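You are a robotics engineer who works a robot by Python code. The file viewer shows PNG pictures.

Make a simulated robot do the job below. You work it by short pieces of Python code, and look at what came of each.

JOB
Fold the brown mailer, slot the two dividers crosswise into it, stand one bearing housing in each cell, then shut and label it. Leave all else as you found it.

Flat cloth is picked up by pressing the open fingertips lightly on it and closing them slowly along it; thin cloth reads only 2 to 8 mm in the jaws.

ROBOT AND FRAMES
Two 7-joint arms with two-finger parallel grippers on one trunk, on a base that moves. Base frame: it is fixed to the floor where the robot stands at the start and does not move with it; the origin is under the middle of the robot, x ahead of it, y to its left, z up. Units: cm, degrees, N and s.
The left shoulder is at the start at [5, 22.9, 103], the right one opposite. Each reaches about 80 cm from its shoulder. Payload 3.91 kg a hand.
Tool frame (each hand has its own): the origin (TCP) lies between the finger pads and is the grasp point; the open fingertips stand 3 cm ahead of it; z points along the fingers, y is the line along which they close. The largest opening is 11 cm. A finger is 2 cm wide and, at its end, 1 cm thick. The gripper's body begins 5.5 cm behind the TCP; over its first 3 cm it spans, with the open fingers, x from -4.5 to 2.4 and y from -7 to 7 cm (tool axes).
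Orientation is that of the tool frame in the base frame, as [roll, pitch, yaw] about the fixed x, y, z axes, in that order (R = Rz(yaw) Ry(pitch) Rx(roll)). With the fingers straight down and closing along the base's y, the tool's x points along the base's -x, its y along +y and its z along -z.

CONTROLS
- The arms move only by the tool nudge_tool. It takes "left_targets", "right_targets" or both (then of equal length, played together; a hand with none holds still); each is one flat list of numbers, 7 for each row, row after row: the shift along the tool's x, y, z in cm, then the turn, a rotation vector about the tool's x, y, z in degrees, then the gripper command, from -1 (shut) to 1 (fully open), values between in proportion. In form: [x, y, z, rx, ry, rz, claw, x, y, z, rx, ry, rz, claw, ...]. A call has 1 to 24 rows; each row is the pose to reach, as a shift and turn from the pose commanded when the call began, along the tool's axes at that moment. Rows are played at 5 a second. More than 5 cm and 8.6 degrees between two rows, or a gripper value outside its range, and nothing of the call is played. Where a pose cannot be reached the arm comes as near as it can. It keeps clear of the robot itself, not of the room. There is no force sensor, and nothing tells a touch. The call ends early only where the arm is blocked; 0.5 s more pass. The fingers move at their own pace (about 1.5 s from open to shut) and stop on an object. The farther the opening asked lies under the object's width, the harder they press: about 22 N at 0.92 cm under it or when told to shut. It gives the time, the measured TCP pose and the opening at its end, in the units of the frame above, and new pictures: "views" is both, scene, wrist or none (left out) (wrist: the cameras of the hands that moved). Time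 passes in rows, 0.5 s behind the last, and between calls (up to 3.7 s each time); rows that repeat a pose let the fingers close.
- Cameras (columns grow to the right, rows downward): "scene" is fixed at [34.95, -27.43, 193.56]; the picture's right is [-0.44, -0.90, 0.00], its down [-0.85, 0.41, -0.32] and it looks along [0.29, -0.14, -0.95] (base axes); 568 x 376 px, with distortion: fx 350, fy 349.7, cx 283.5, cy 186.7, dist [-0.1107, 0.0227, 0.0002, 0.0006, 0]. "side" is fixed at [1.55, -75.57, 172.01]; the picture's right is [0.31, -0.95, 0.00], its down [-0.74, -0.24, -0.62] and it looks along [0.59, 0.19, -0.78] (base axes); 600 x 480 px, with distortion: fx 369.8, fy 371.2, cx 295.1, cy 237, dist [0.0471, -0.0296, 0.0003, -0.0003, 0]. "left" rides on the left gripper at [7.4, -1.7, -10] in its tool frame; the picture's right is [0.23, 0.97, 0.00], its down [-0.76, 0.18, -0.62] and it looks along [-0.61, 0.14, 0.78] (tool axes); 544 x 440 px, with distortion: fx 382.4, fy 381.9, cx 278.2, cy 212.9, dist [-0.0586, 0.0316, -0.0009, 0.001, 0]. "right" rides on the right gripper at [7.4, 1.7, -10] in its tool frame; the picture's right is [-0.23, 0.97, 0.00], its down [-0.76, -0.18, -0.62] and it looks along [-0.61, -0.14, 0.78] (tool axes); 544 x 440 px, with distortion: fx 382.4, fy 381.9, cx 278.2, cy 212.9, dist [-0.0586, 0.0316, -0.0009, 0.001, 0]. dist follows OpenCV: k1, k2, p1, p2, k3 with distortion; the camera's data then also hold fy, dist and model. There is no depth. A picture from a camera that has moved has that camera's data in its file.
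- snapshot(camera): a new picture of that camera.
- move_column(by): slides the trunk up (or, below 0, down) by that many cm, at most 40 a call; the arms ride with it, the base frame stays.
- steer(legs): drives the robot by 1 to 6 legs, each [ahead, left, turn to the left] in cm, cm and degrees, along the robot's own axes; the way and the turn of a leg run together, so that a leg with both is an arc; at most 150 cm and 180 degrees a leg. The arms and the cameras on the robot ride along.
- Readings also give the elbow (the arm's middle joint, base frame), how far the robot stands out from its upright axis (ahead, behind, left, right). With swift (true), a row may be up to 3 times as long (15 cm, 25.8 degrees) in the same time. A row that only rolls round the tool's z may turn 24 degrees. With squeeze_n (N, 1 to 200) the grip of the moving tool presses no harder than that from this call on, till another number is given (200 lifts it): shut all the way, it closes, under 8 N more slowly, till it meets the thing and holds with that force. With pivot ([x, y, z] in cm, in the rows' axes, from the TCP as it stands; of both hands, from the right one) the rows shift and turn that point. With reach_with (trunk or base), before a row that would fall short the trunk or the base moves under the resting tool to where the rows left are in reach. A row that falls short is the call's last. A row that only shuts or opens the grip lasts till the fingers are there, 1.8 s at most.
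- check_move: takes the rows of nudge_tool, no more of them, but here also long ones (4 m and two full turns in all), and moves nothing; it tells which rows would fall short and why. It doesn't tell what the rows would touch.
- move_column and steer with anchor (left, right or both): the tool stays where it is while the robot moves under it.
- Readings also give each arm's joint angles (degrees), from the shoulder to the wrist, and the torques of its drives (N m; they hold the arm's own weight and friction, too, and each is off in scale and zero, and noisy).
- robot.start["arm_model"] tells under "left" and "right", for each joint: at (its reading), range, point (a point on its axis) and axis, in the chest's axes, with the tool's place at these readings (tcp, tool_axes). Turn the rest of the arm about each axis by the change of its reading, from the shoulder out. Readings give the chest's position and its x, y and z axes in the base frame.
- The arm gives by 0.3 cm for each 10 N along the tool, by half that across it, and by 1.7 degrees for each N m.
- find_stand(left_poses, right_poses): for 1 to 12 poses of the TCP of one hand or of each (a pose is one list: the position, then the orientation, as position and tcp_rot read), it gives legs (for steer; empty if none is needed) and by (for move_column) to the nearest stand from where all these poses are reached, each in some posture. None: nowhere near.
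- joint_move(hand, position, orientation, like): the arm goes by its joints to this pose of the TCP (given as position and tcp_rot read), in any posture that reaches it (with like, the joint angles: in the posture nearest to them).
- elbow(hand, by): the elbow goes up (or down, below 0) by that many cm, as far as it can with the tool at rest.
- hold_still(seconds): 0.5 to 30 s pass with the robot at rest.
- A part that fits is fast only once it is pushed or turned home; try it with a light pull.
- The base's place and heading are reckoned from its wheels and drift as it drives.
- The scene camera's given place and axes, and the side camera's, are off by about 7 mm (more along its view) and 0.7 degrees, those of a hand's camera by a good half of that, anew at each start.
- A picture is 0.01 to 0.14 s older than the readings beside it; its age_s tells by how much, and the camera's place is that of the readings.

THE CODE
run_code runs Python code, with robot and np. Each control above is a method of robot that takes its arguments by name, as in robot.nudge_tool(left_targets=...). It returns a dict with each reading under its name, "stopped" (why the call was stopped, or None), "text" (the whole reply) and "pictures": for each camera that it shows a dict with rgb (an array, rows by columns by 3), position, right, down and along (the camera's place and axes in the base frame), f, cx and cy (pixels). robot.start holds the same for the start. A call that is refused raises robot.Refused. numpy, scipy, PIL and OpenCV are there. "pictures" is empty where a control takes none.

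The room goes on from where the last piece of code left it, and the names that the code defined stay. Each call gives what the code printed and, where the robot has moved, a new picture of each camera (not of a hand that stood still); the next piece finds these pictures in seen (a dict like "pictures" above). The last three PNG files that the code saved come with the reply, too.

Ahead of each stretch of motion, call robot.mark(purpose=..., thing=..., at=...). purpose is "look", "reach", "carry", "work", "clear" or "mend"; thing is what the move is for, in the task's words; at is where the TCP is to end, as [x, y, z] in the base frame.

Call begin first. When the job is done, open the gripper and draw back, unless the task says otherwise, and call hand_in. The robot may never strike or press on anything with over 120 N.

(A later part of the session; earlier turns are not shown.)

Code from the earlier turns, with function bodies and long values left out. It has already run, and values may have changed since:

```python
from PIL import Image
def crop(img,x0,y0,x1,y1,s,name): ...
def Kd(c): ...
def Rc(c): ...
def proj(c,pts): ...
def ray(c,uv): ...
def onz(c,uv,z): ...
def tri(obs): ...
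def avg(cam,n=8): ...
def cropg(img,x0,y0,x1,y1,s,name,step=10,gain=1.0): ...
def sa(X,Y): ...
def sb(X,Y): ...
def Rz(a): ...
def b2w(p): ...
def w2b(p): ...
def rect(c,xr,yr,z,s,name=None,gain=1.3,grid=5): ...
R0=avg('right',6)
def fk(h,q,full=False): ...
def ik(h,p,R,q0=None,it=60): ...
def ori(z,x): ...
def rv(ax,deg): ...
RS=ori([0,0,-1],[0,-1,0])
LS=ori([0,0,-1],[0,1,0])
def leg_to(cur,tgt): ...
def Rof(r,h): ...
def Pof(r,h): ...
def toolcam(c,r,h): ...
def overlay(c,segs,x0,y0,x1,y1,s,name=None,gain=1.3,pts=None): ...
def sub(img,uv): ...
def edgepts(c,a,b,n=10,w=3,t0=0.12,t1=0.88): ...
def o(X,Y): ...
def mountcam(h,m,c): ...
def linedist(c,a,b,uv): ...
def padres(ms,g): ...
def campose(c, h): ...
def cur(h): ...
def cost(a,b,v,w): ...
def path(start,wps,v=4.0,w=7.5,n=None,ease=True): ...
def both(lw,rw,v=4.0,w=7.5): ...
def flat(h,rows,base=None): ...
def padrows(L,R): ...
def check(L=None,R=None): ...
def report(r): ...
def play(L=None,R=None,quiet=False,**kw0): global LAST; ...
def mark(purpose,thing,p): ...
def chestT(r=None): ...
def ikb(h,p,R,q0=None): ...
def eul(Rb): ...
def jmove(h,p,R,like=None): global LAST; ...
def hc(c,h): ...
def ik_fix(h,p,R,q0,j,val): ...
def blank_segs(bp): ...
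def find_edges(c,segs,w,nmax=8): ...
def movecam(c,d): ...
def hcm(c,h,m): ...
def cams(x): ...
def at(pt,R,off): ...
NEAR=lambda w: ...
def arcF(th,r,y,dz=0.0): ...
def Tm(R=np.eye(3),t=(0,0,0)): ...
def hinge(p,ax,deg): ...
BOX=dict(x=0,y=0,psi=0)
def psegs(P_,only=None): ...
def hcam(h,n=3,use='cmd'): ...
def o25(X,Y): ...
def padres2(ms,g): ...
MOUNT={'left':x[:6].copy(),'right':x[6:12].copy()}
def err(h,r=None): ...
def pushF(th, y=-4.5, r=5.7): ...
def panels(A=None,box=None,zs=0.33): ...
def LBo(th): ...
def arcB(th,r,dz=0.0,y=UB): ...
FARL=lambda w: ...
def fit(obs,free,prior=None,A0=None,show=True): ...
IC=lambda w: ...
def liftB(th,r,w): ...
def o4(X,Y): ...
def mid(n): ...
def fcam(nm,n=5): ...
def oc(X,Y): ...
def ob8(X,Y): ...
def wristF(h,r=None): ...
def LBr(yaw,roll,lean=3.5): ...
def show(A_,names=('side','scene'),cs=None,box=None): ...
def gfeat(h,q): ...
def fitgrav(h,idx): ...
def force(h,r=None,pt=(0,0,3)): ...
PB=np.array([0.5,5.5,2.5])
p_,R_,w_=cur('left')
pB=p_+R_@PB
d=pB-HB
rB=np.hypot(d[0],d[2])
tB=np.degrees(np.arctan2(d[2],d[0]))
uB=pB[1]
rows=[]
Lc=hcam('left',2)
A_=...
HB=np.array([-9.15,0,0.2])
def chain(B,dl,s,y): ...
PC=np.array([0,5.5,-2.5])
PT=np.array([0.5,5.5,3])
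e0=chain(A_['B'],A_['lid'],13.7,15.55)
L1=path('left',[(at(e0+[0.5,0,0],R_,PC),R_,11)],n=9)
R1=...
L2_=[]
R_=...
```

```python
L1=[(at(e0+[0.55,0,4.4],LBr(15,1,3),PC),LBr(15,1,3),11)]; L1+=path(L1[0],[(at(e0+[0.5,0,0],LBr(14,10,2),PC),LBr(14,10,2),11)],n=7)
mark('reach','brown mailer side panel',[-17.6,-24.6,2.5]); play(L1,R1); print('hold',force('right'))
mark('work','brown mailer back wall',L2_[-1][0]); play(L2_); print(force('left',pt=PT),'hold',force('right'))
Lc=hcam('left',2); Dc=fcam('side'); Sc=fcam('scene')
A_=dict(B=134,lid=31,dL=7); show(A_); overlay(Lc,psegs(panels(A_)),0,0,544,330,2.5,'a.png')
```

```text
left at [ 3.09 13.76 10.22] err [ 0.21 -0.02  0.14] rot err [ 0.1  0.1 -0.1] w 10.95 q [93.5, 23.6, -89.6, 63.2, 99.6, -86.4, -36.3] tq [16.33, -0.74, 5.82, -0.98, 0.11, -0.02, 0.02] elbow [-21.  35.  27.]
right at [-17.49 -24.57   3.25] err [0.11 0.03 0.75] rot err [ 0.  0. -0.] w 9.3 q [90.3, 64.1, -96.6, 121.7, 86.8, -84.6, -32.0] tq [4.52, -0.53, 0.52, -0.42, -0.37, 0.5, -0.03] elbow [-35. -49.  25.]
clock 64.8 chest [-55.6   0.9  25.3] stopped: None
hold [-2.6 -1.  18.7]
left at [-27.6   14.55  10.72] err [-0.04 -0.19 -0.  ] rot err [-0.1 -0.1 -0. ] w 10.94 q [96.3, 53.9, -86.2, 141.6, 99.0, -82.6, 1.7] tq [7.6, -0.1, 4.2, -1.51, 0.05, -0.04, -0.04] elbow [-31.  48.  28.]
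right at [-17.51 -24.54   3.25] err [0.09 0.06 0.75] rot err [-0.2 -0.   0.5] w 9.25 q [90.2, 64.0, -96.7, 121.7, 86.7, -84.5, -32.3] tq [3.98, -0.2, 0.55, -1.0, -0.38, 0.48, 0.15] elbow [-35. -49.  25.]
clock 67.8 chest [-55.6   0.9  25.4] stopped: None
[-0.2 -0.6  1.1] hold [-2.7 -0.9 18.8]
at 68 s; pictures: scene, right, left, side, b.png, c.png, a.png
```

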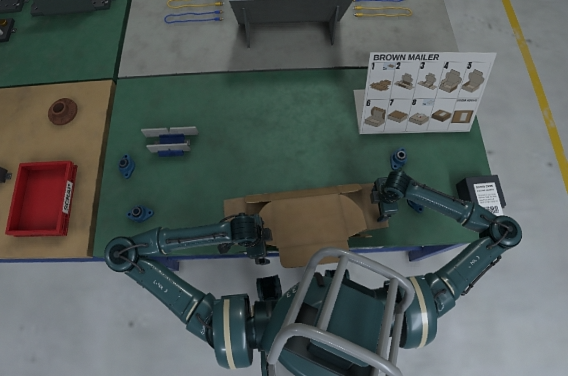

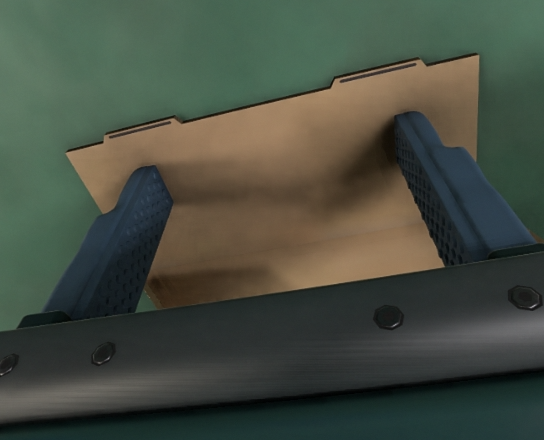

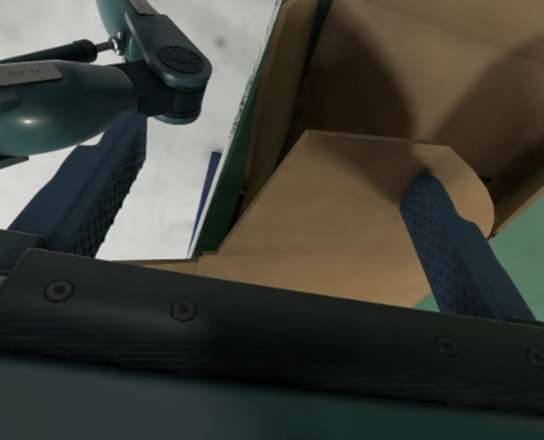

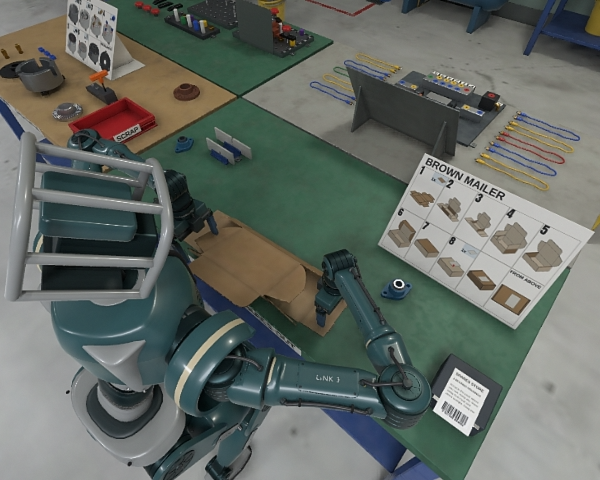

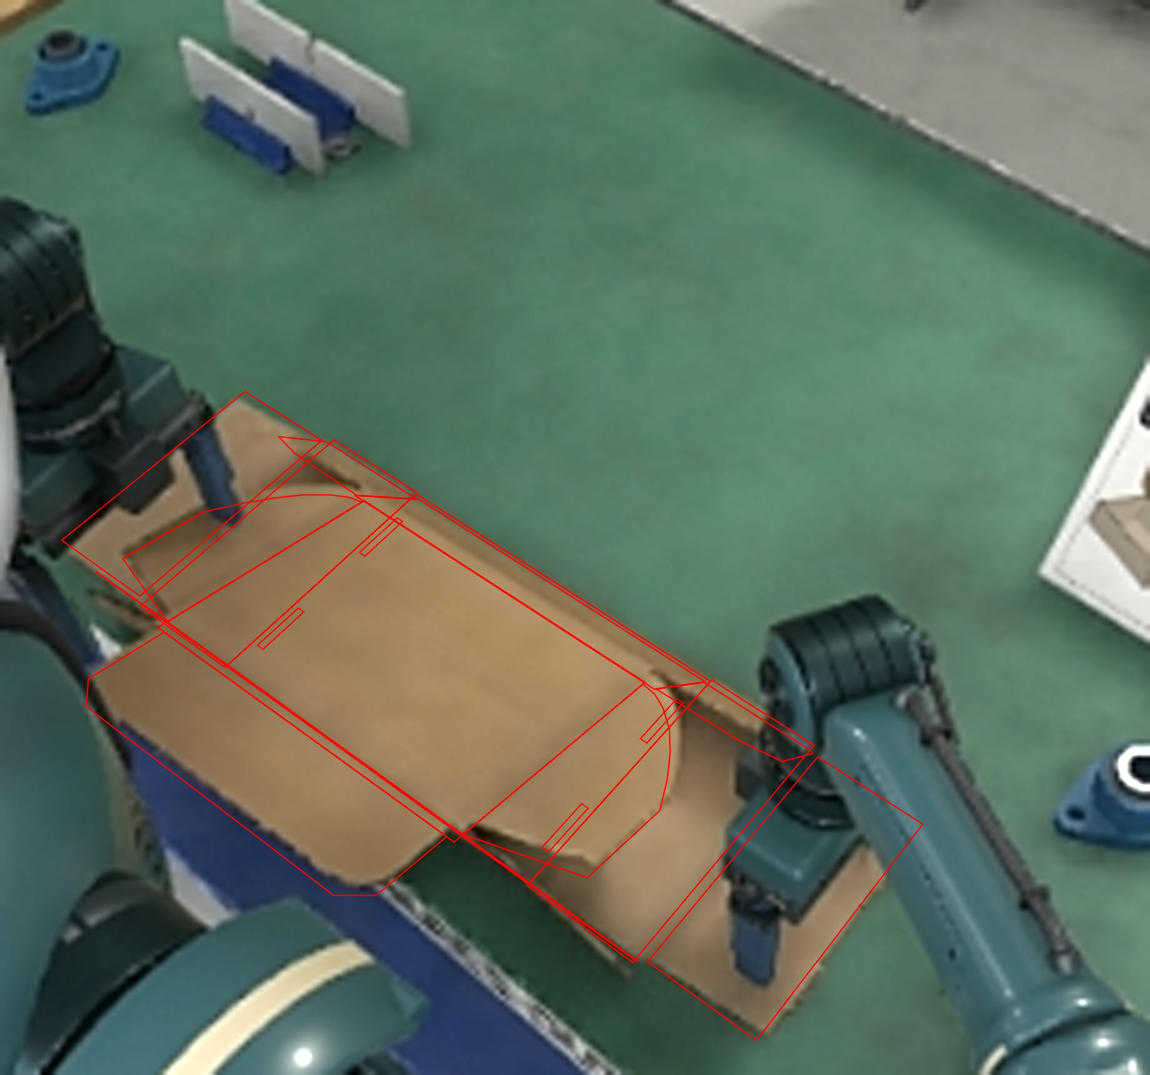

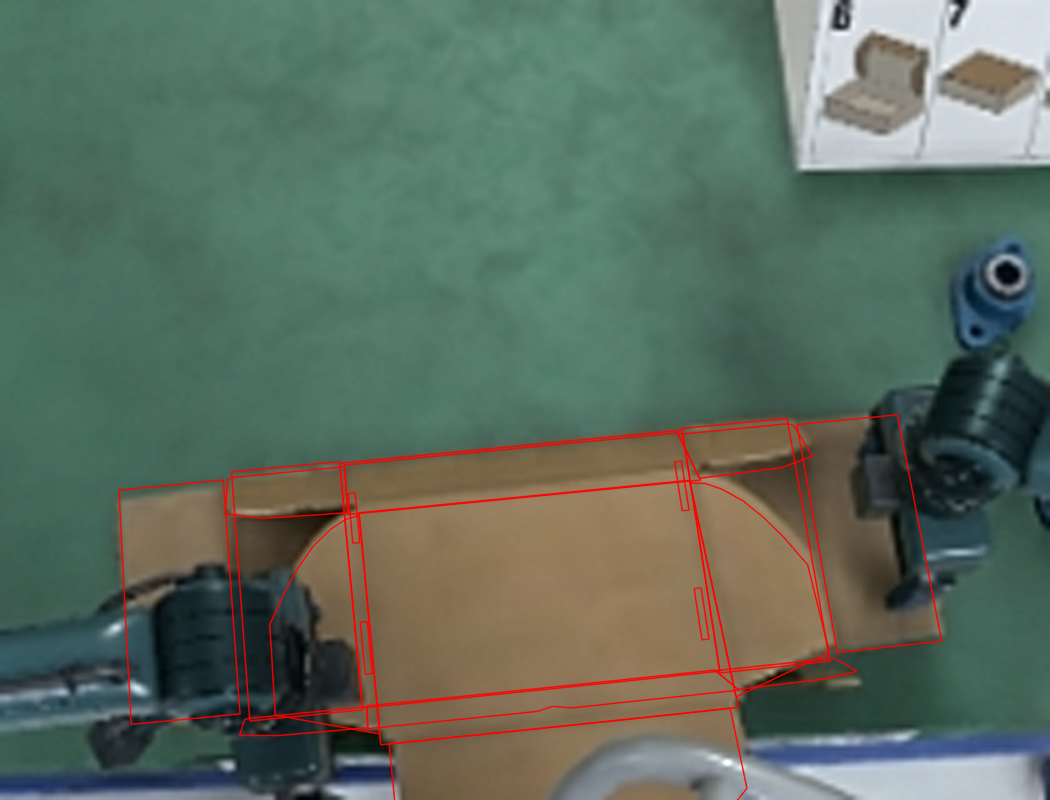

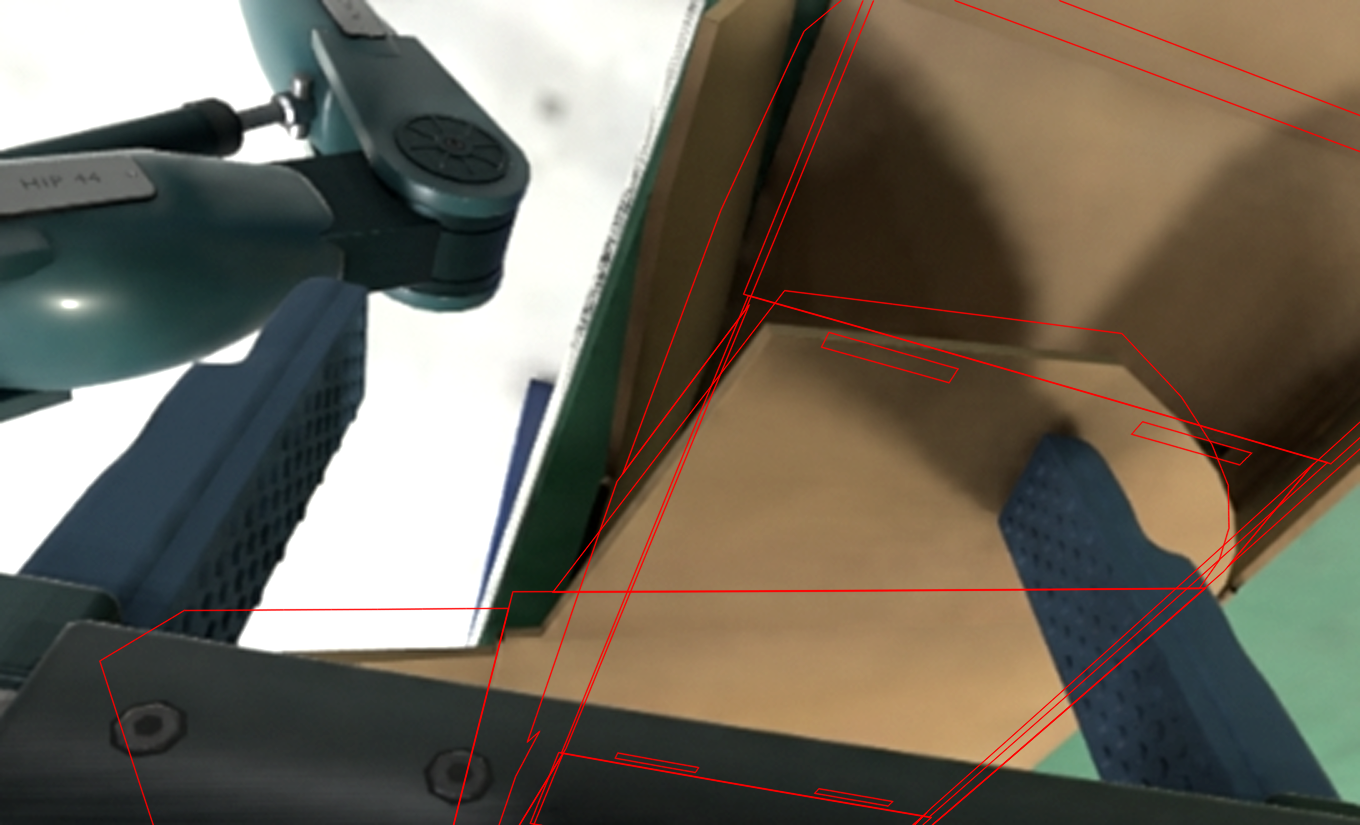

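```python
p_,R_,w_=cur('left')
mark('work','brown mailer back wall',p_+[-0.35,0,-0.8])
play([(p_+[-0.2,0,-0.4],R_,11),(p_+[-0.35,0,-0.8],R_,11)],views='wrist'); print(force('left',pt=PT))
rows=[]
for B,dl,yaw in ((132,32,4),(120,30,4),(106,27,4),(92,24,5),(79,21,6),(67,18,7),(58,17,7),(54,16,7)):
    R_=LBr(yaw,10,0); rows.append((at(chain(B,dl,8.3,15.1)+([0.9,0,0] if B<60 else 0),R_,PT),R_,11))
mark('clear','brown mailer back wall',rows[-1][0]); play(rows); print(force('left',pt=PT))
Lc=hcam('left',2); Dc=fcam('side'); Sc=fcam('scene')
A_=dict(B=62,lid=18,dL=2); show(A_); overlay(Lc,psegs(panels(A_)),0,0,544,330,2.5,'a.png')
```

```text
left at [-27.82  14.67   9.95] err [ 0.09 -0.07  0.03] rot err [ 0.  -0.   0.1] w 10.94 q [95.2, 53.9, -87.1, 142.3, 97.2, -82.0, 2.4] tq [7.93, -1.09, 4.4, -0.98, -0.07, 0.2, -0.02] elbow [-31.  48.  28.]
right at [-17.51 -24.54   3.25] err [0.09 0.06 0.75] rot err [-0.2  0.1  0.5] w 9.25 q [90.2, 64.0, -96.7, 121.7, 86.7, -84.5, -32.3] tq [4.14, 0.27, -0.02, -0.56, -0.47, 0.52, 0.14] elbow [-35. -49.  25.]
clock 68.5 chest [-55.6   0.9  25.4] stopped: None
[-0.5  0.4  0.8]
left at [-6.58 14.46 16.88] err [-0.11 -0.    0.03] rot err [ 0.1  0.2 -0.4] w 10.95 q [100.0, 36.8, -85.8, 91.8, 103.2, -91.1, -27.1] tq [12.91, -0.66, 6.29, -0.94, -0.03, 0.13, 0.03] elbow [-25.  41.  30.]
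right at [-17.51 -24.54   3.25] err [0.09 0.06 0.75] rot err [-0.2 -0.   0.5] w 9.26 q [90.1, 64.0, -96.7, 121.7, 86.6, -84.4, -32.3] tq [4.14, -0.01, 0.31, -0.84, -0.47, 0.51, 0.12] elbow [-35. -49.  25.]
clock 70.6 chest [-55.5   0.9  25.5] stopped: None
[-0.3 -0.2  0.1]
at 71 s; pictures: scene, left, side, b.png, c.png, a.png
```

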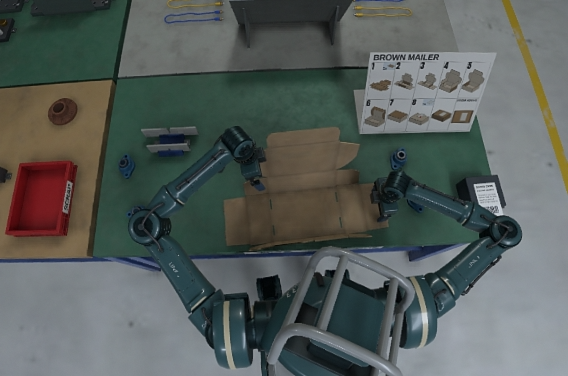

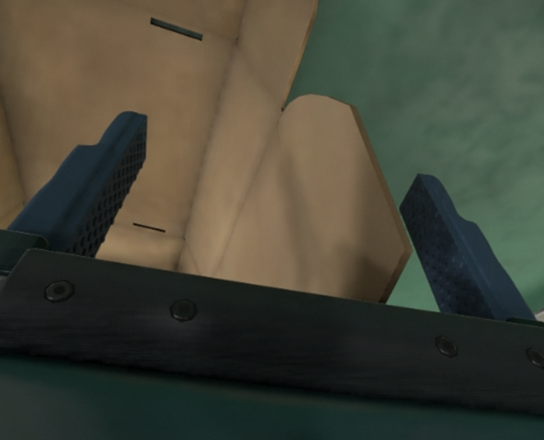

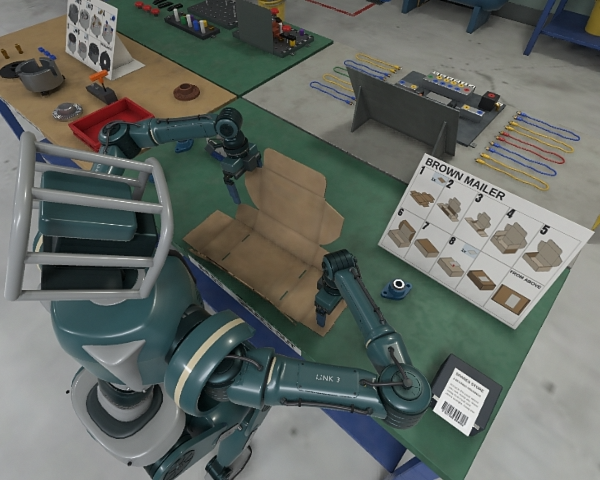

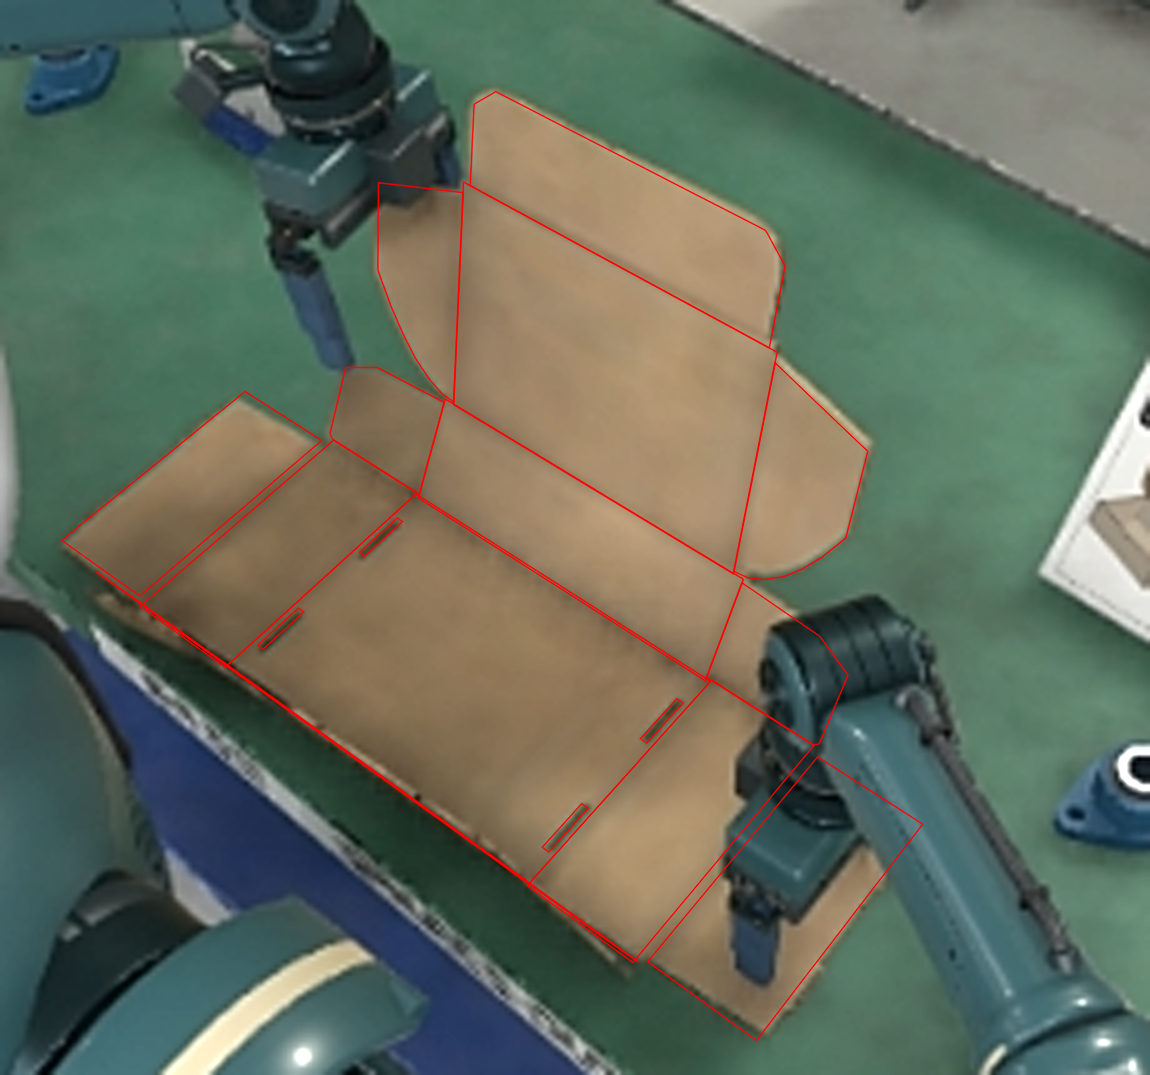

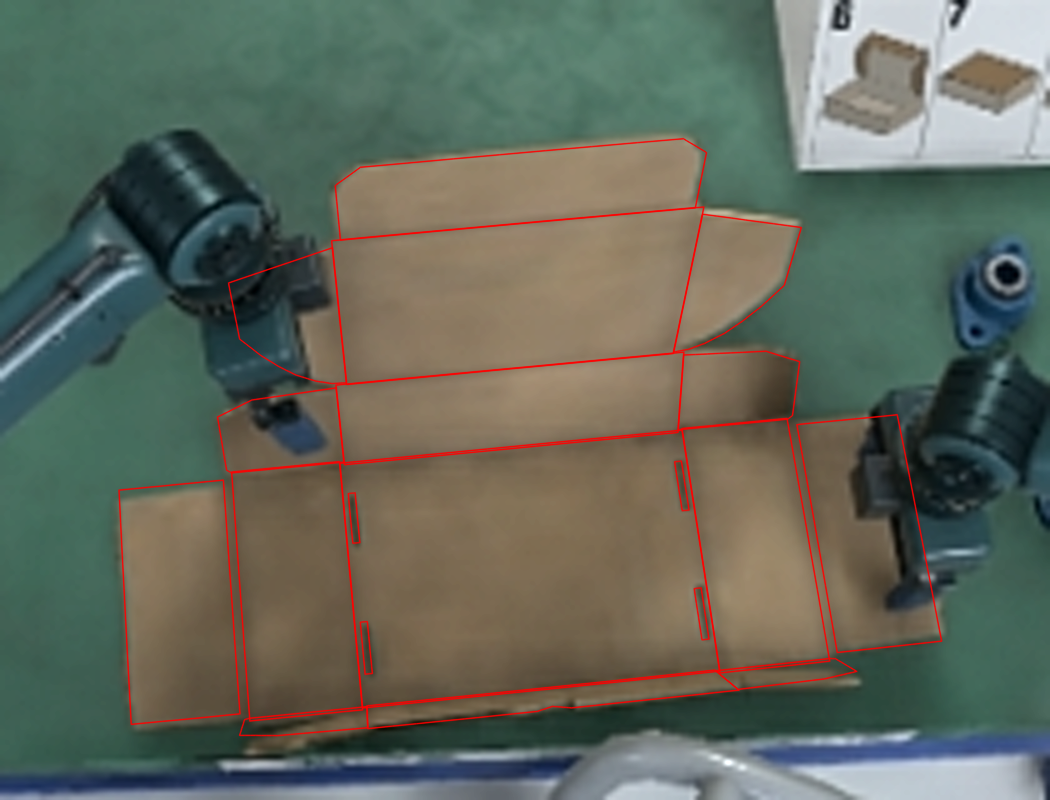

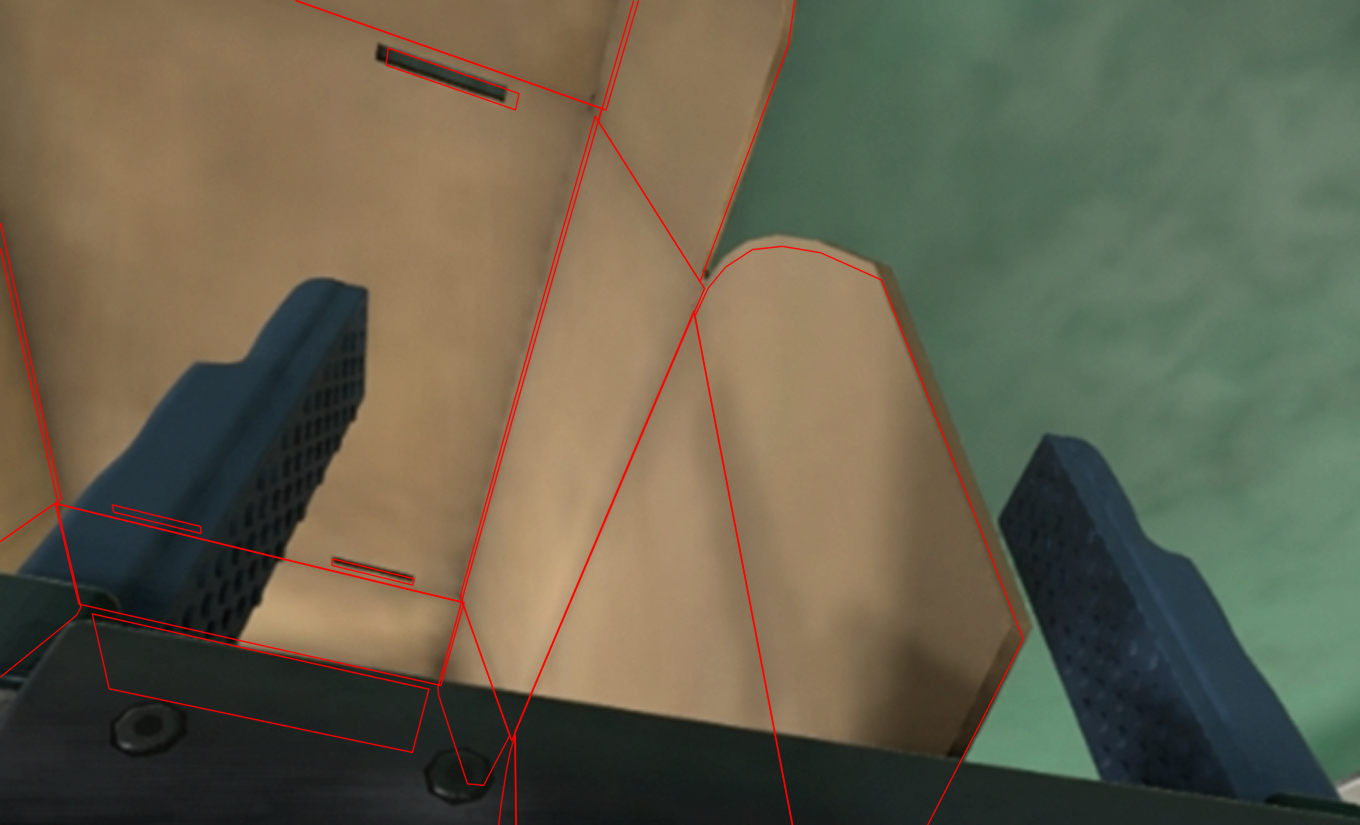

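```python
mc=mountcam('right',MOUNT['right'],R0)
def on_x(c,uv,x0):
    v=ray(c,uv); t=(x0-c['position'][0])/v[:,0]; return (c['position']+v*t[:,None]).round(2)
pts=[(390+X/6-.5,90+Y/6-.5) for X,Y in [(172,121),(230,107),(290,95),(345,110),(497,303),(618,308),(780,500),(920,640)]]
print(on_x(mc,pts,0.97)[:,1:]-[5.55,0])
def gboxes(h,w):
    B=[]
    for s_ in (1,-1):
        for z0,z1,t in ((0.9,3.05,1.0),(-2.2,0.9,1.7),(-5.5,-2.2,2.1)):
            y0,y1=sorted((s_*w/2,s_*(w/2+t))); B.append(('f+' if s_>0 else 'f-',(-1,y0,z0),(1,y1,z1)))
    B+=[('rail',(-2.4,-7.2,-8.5),(2.4,7.2,-5.5)),('motor',(-5,-2.2,-11.5),(0,2.2,-5.5)),('housing',(-3,-6.5,-12.5),(3,6.5,-8.5)),('wrist',(-5,-5,-24),(5,5,-12.5))]
    yc=-1.7 if h=='left' else 1.7
    B.append(('cam',(5.8,yc-2.3,-13.5),(10.5,yc+2.3,-8.5))); B.append(('cammount',(2,yc-1,-15),(8,yc+1,-11)))
    return B
def sample(P_,step=0.5):
    out={}
    for n,p in P_.items():
        if n.startswith('slot'): continue
        c=p.mean(0); pts=[]
        for i in range(len(p)):
            a,b=p[i],p[(i+1)%len(p)]; k=max(2,int(np.linalg.norm(b-a)/step)+1); e=a+(b-a)*np.linspace(0,1,k)[:,None]
            for t in np.linspace(0,1,max(3,int(np.linalg.norm(a-c)/0.7))): pts.append(e+(c-e)*t)
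        out[n]=np.vstack(pts)
    return out
def clear(h,row,S,lim=1.0,skip=()):
    p,R,w=row; res=[]
    for n,pts in S.items():
        if n in skip: continue
        q=(pts-p)@R
        best={}
        for nm,lo,hi in gboxes(h,w):
            d=np.maximum(np.array(lo)-q,q-np.array(hi)); sd=np.linalg.norm(np.maximum(d,0),axis=1)+np.minimum(d.max(1),0)
            best[nm]=min(best.get(nm,9),sd.min())
        res+=[f'{nm}/{n}:{v:.1f}' for nm,v in best.items() if v<lim]
    low=min((p+R@np.array([x,y,z]))[2] for nm,lo,hi in gboxes(h,w) if nm[0]!='f' for x in (lo[0],hi[0]) for y in (lo[1],hi[1]) for z in (lo[2],hi[2]))
    if low<4.5: res.append(f'low:{low:.1f}')
    return ' '.join(res)
def hand_pts(h,row):
    p,R,w=row; out=[]
    for nm,lo,hi in gboxes(h,w):
        g=np.stack(np.meshgrid(*[np.linspace(lo[i],hi[i],max(2,int((hi[i]-lo[i])/1.0)+1)) for i in range(3)]),-1).reshape(-1,3); out.append(p+g@R.T)
    return np.vstack(out)
# check the model against the side picture
sg=[]
for h in ('left','right'):
    p,R,w=cur(h)
    for nm,lo,hi in gboxes(h,w):
        V=np.array([[x,y,z] for x in (lo[0],hi[0]) for y in (lo[1],hi[1]) for z in (lo[2],hi[2])]); Wp=b2w(p+V@R.T)
        sg+=[(Wp[i],Wp[j]) for i in range(8) for j in range(i) if bin(i^j).count('1')==1]
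overlay(Dc,sg,190,110,370,340,5,'a.png',1.8)
def b5(X,Y): return (170+X/5-.5,130+Y/5-.5)
def c5(X,Y): return (200+X/5-.5,100+Y/5-.5)
cropg(Sc['rgb'],215,190,395,260,8,'b.png',gain=1.8)
```

```text
[[ 0.02  3.1 ]
 [ 0.38  3.13]
 [ 0.73  3.13]
 [ 0.94  2.8 ]
 [ 0.9   0.43]
 [ 1.38  0.17]
 [ 1.34 -1.57]
 [ 1.38 -2.62]]
at 71 s; pictures: a.png, b.png
```

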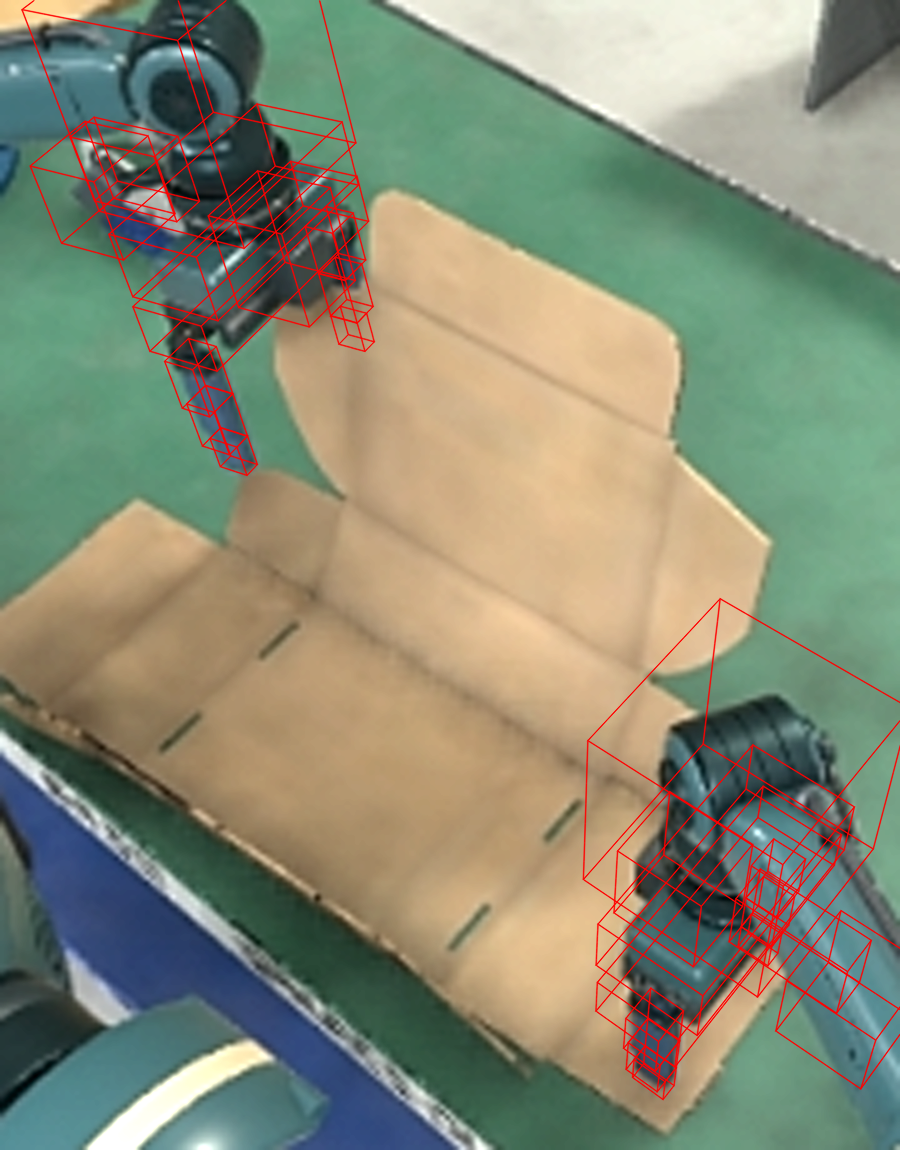

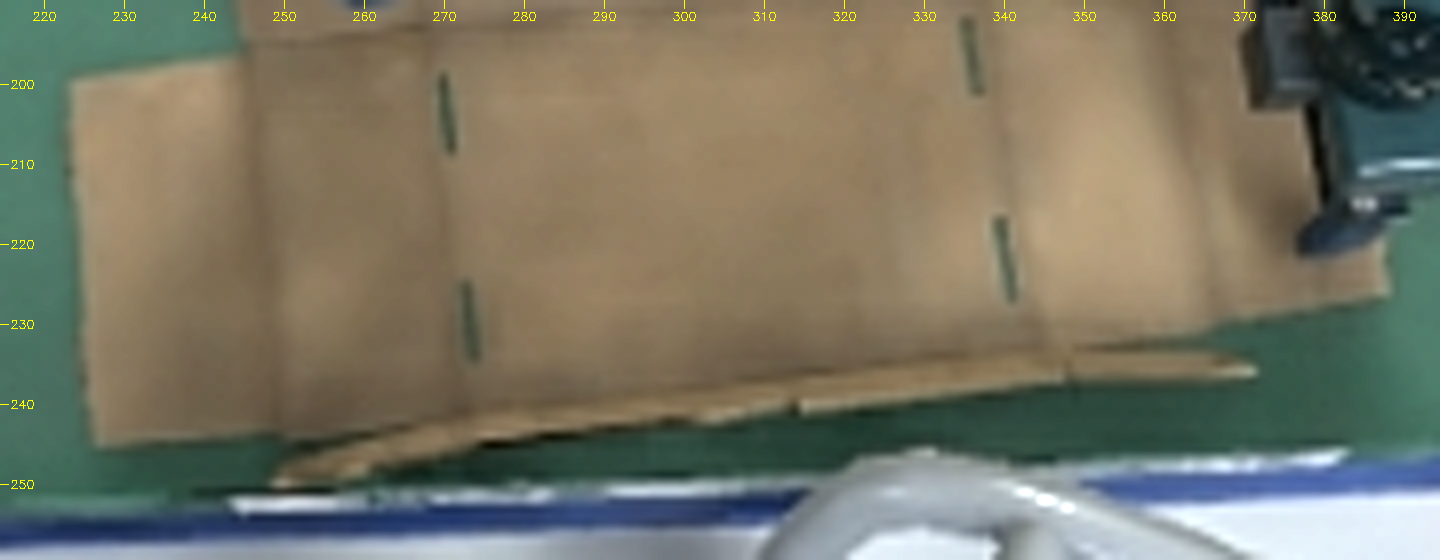

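```python
def gboxes(h,w):
    B=[]
    for s_ in (1,-1):
        for z0,z1,t in ((0.4,3.08,0.95),(-5.5,0.4,1.45)):
            y0,y1=sorted((s_*w/2,s_*(w/2+t))); B.append(('f+' if s_>0 else 'f-',(-1,y0,z0),(1,y1,z1)))
    B+=[('rail',(-2.4,-7.0,-8.5),(2.4,7.0,-5.5)),('motor',(-4.8,-2.2,-11.5),(0,2.2,-5.5)),('housing',(-2.8,-6.3,-12.5),(2.8,6.3,-8.5)),('wrist',(-4.2,-4.2,-23.5),(4.2,4.2,-12.5))]
    yc=-1.7 if h=='left' else 1.7
    B.append(('cam',(5.8,yc-2.3,-13.5),(10.5,yc+2.3,-8.5))); B.append(('cammount',(2,yc-1,-15),(8,yc+1,-11)))
    return B
ANG=dict(F=66,B=61,lid=18,dL=1,eFL=-9,eFR=-7)
def bx2(p):  # blank coordinates -> work frame
    return Rz(BOX['psi'])@np.array(p,float)+[BOX['x'],BOX['y'],0]
def earpt(sy,sx,e,w,r,b,off):
    w=np.radians(w);e=np.radians(e); a=np.array([sx*np.cos(w),0,np.sin(w)]); n=np.array([-sx*np.sin(w),0,np.cos(w)]); Y=np.array([0,sy,0.])
    d=np.cos(e)*Y+np.sin(e)*n; m=np.sin(e)*Y-np.cos(e)*n
    return bx2(np.array([sx*8.4,sy*11.45,0.2])+r*a+b*d+off*m)
def SIDE(sy,roll,lean=0,yaw=0):
    return rv([0,0,1],yaw)@rv([0,1,0],lean)@rv([-sy,0,0],roll)@(LS if sy>0 else RS)
TIP=np.array([0,0,2.6])
def earplan(sy,sx,es,w0):
    out=[]
    for e in es:
        dw=9*np.cos(np.radians(max(e,0)))*min(1,max(e,0)/15)
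        roll=np.interp(e,[0,60,160],[36,30,12])
        R_=SIDE(sy,roll); out.append(((at(earpt(sy,sx,e,w0+dw,3.0,5.8,1.25),R_,TIP),R_,0),e,w0+dw))
    return out
BOX.update(x=-11.1,y=0,psi=0.3)
for sx,w0,nm in ((1,61,'B'),(-1,66,'F')):
    for row,e,w_ in earplan(1,sx,(-32,-10,15,40,65,90,115,138,155),w0):
        S=sample(panels({nm:w_,'e'+nm+'L':max(e,0 if sx>0 else -9),**({'eBL':72} if sx<0 else {})}))
        q,er,_,el,mg=ikb('left',row[0],row[1]); print(nm,e,row[0].round(1),'margin',round(mg),round(er,1),clear('left',row,S))
```

```text
B -32 [ 2.3 17.3  2.9] margin 36 0.0 f-/eBL:0.8 low:3.6
B -10 [ 0.6 18.5  3.8] margin 36 0.0 f+/eBL:0.7 f-/eBL:-0.6
B 15 [-2.  18.9  5.3] margin 37 0.0 f+/eBL:0.6 f-/eBL:-0.5
B 40 [-4.2 18.1  6.2] margin 38 0.0 f+/eBL:0.7 f-/eBL:-0.0
B 65 [-5.8 16.3  7.2] margin 38 0.0 f+/eBL:0.4 f-/eBL:0.1 rail/dL:0.1
B 90 [-6.4 13.8  8. ] margin 37 0.0 f+/eBL:0.3 f-/eBL:0.3
B 115 [-6.  11.1  8.3] margin 36 0.0 f+/eBL:0.1 f-/eBL:0.4
B 138 [-4.9  8.7  7.9] margin 34 0.0 f+/eBL:0.2 f-/eBL:0.6
B 155 [-3.8  7.3  7.3] margin 33 0.0 rail/lid:0.4 f+/eBL:0.1 f-/eBL:0.9 rail/dL:0.4
F -32 [-24.6  17.2   3.4] margin 9 0.0 f+/eFL:0.2 low:4.1
F -10 [-22.9  18.4   4.1] margin 13 0.0 f+/eFL:-0.3 f-/eFL:-0.0
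F 15 [-20.1  18.8   5.3] margin 18 0.0 f+/eFL:-0.3 f-/eFL:0.8
F 40 [-17.8  18.    6.1] margin 22 0.0 f+/eFL:-0.0 f-/eFL:0.7
F 65 [-16.2  16.3   6.9] margin 25 0.0 f+/eFL:0.1 f-/eFL:0.4
F 90 [-15.5  13.8   7.7] margin 27 0.0 f+/eFL:0.3 f-/eFL:0.3
F 115 [-15.8  11.    8. ] margin 27 0.0 f+/eFL:0.4 f-/eFL:0.1
F 138 [-16.9   8.7   7.7] margin 27 0.0 f+/eFL:0.6 f-/eFL:0.2
F 155 [-18.1   7.3   7.2] margin 26 0.0 f+/eFL:0.9 f-/eFL:0.1
at 71 s; pictures: none, as the robot has not moved
```

```python
p_,R_,w_=cur('left'); Rs=SIDE(1,36)
st=at(earpt(1,1,-30,61,4.2,6.3,1.4),Rs,TIP); print(st)
L1=path('left',[(p_+[0.3,4.6,-0.3],LBr(4,20,0),11),([0.5,22,11],SIDE(1,34),3),([2.8,21,7],Rs,0),(st,Rs,0)],n=10)
L1=[(p,R,11 if i<1 else 0) for i,(p,R,w) in enumerate(L1)]
pr=cur('right')[0]
R1=[cur('right')]*2+path('right',[(pr+[6.6,0,0.1],RS,9)],n=5)
for i,row in enumerate(L1):
    xx=-17.6+(R1[min(i,len(R1)-1)][0][0]-pr[0]); wv=max(0,11-max(0,i-1)*1.45)
    print(i,row[0].round(1),round(wv,1),clear('left',(row[0],row[1],wv),sample(panels(None,{'x':xx}))))
check(L1,R1)
```

```text
[ 3.06662334 17.80860079  3.86189623]
0 [-6.4 15.8 16.8] 11.0 
1 [-6.3 18.2 16.7] 11.0 
2 [-5.7 19.8 16.2] 9.6 
3 [-3.7 20.9 14.7] 8.1 
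4 [-1.6 21.6 13.1] 6.7 
5 [ 0.3 22.  11.2] 5.2 
6 [ 1.9 21.7  9. ] 3.8 
7 [ 2.9 20.8  6.6] 2.3 f-/eBL:0.7
8 [ 3.  18.9  4.7] 0.8 
9 [ 3.1 17.8  3.9] 0 
10 rows: every row is in reach
at 71 s; pictures: scene, side
```

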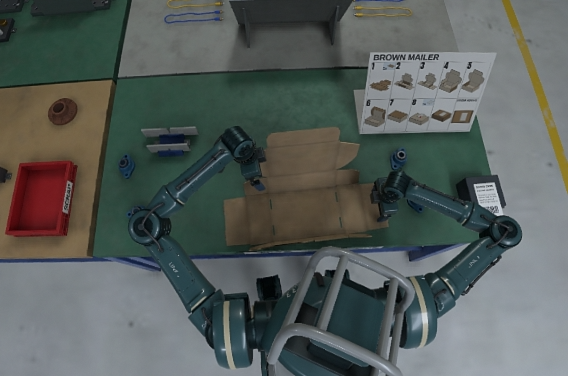

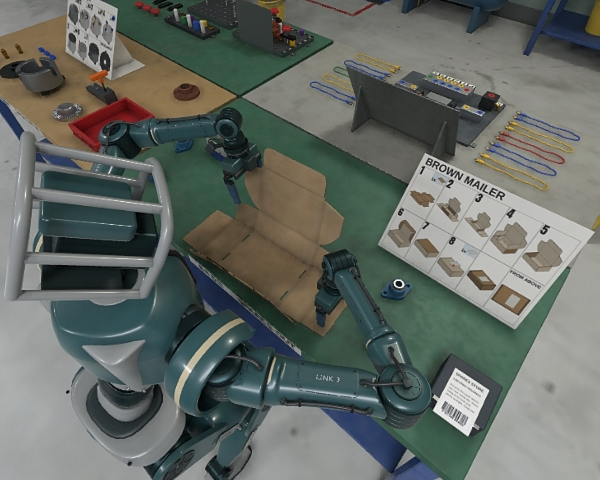

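```python
L1=path('left',[(p_+[0.3,4.6,-0.3],LBr(4,20,0),11),([0.5,22,11],SIDE(1,34),3),([3.0,21.8,6.5],Rs,0)],n=9)
L1=[(p,R,11 if i<2 else 0) for i,(p,R,w) in enumerate(L1)]
R1=[cur('right')]*3+path('right',[(pr+[6.6,0,0.1],RS,9)],n=6)
mark('carry','brown mailer',R1[-1][0]); play(L1,R1); print('hold',force('right'))
Rc_=hcam('right',2,use='m'); Dc=fcam('side'); Sc=fcam('scene'); Lc=hcam('left',2)
show({}); Image.fromarray(np.vstack([overlay(Rc_,psegs(panels()),0,0,544,300,2),overlay(Lc,psegs(panels()),0,0,544,300,2)])).save('a.png')
```

```text
left at [ 3.05 21.67  6.41] err [ 0.05 -0.13 -0.09] rot err [ 0.1 -0.1 -0.3] w 0.0 q [80.4, 38.9, -78.7, 61.3, 114.9, -78.6, -72.1] tq [15.36, 1.0, 5.86, 0.9, 0.42, 0.26, 0.03] elbow [-26.  42.  22.]
right at [-11.   -24.49   3.34] err [-0.    0.11  0.74] rot err [ 0.1 -0.2  0.2] w 9.08 q [89.5, 56.2, -95.1, 106.9, 88.2, -84.7, -39.2] tq [5.72, 0.1, 1.19, -2.24, -1.14, 0.69, 0.02] elbow [-31. -46.  25.]
clock 72.8 chest [-55.5   1.   25.2] stopped: None
hold [-6.2  0.8 17.9]
at 73 s; pictures: scene, right, left, side, b.png, c.png, a.png
```

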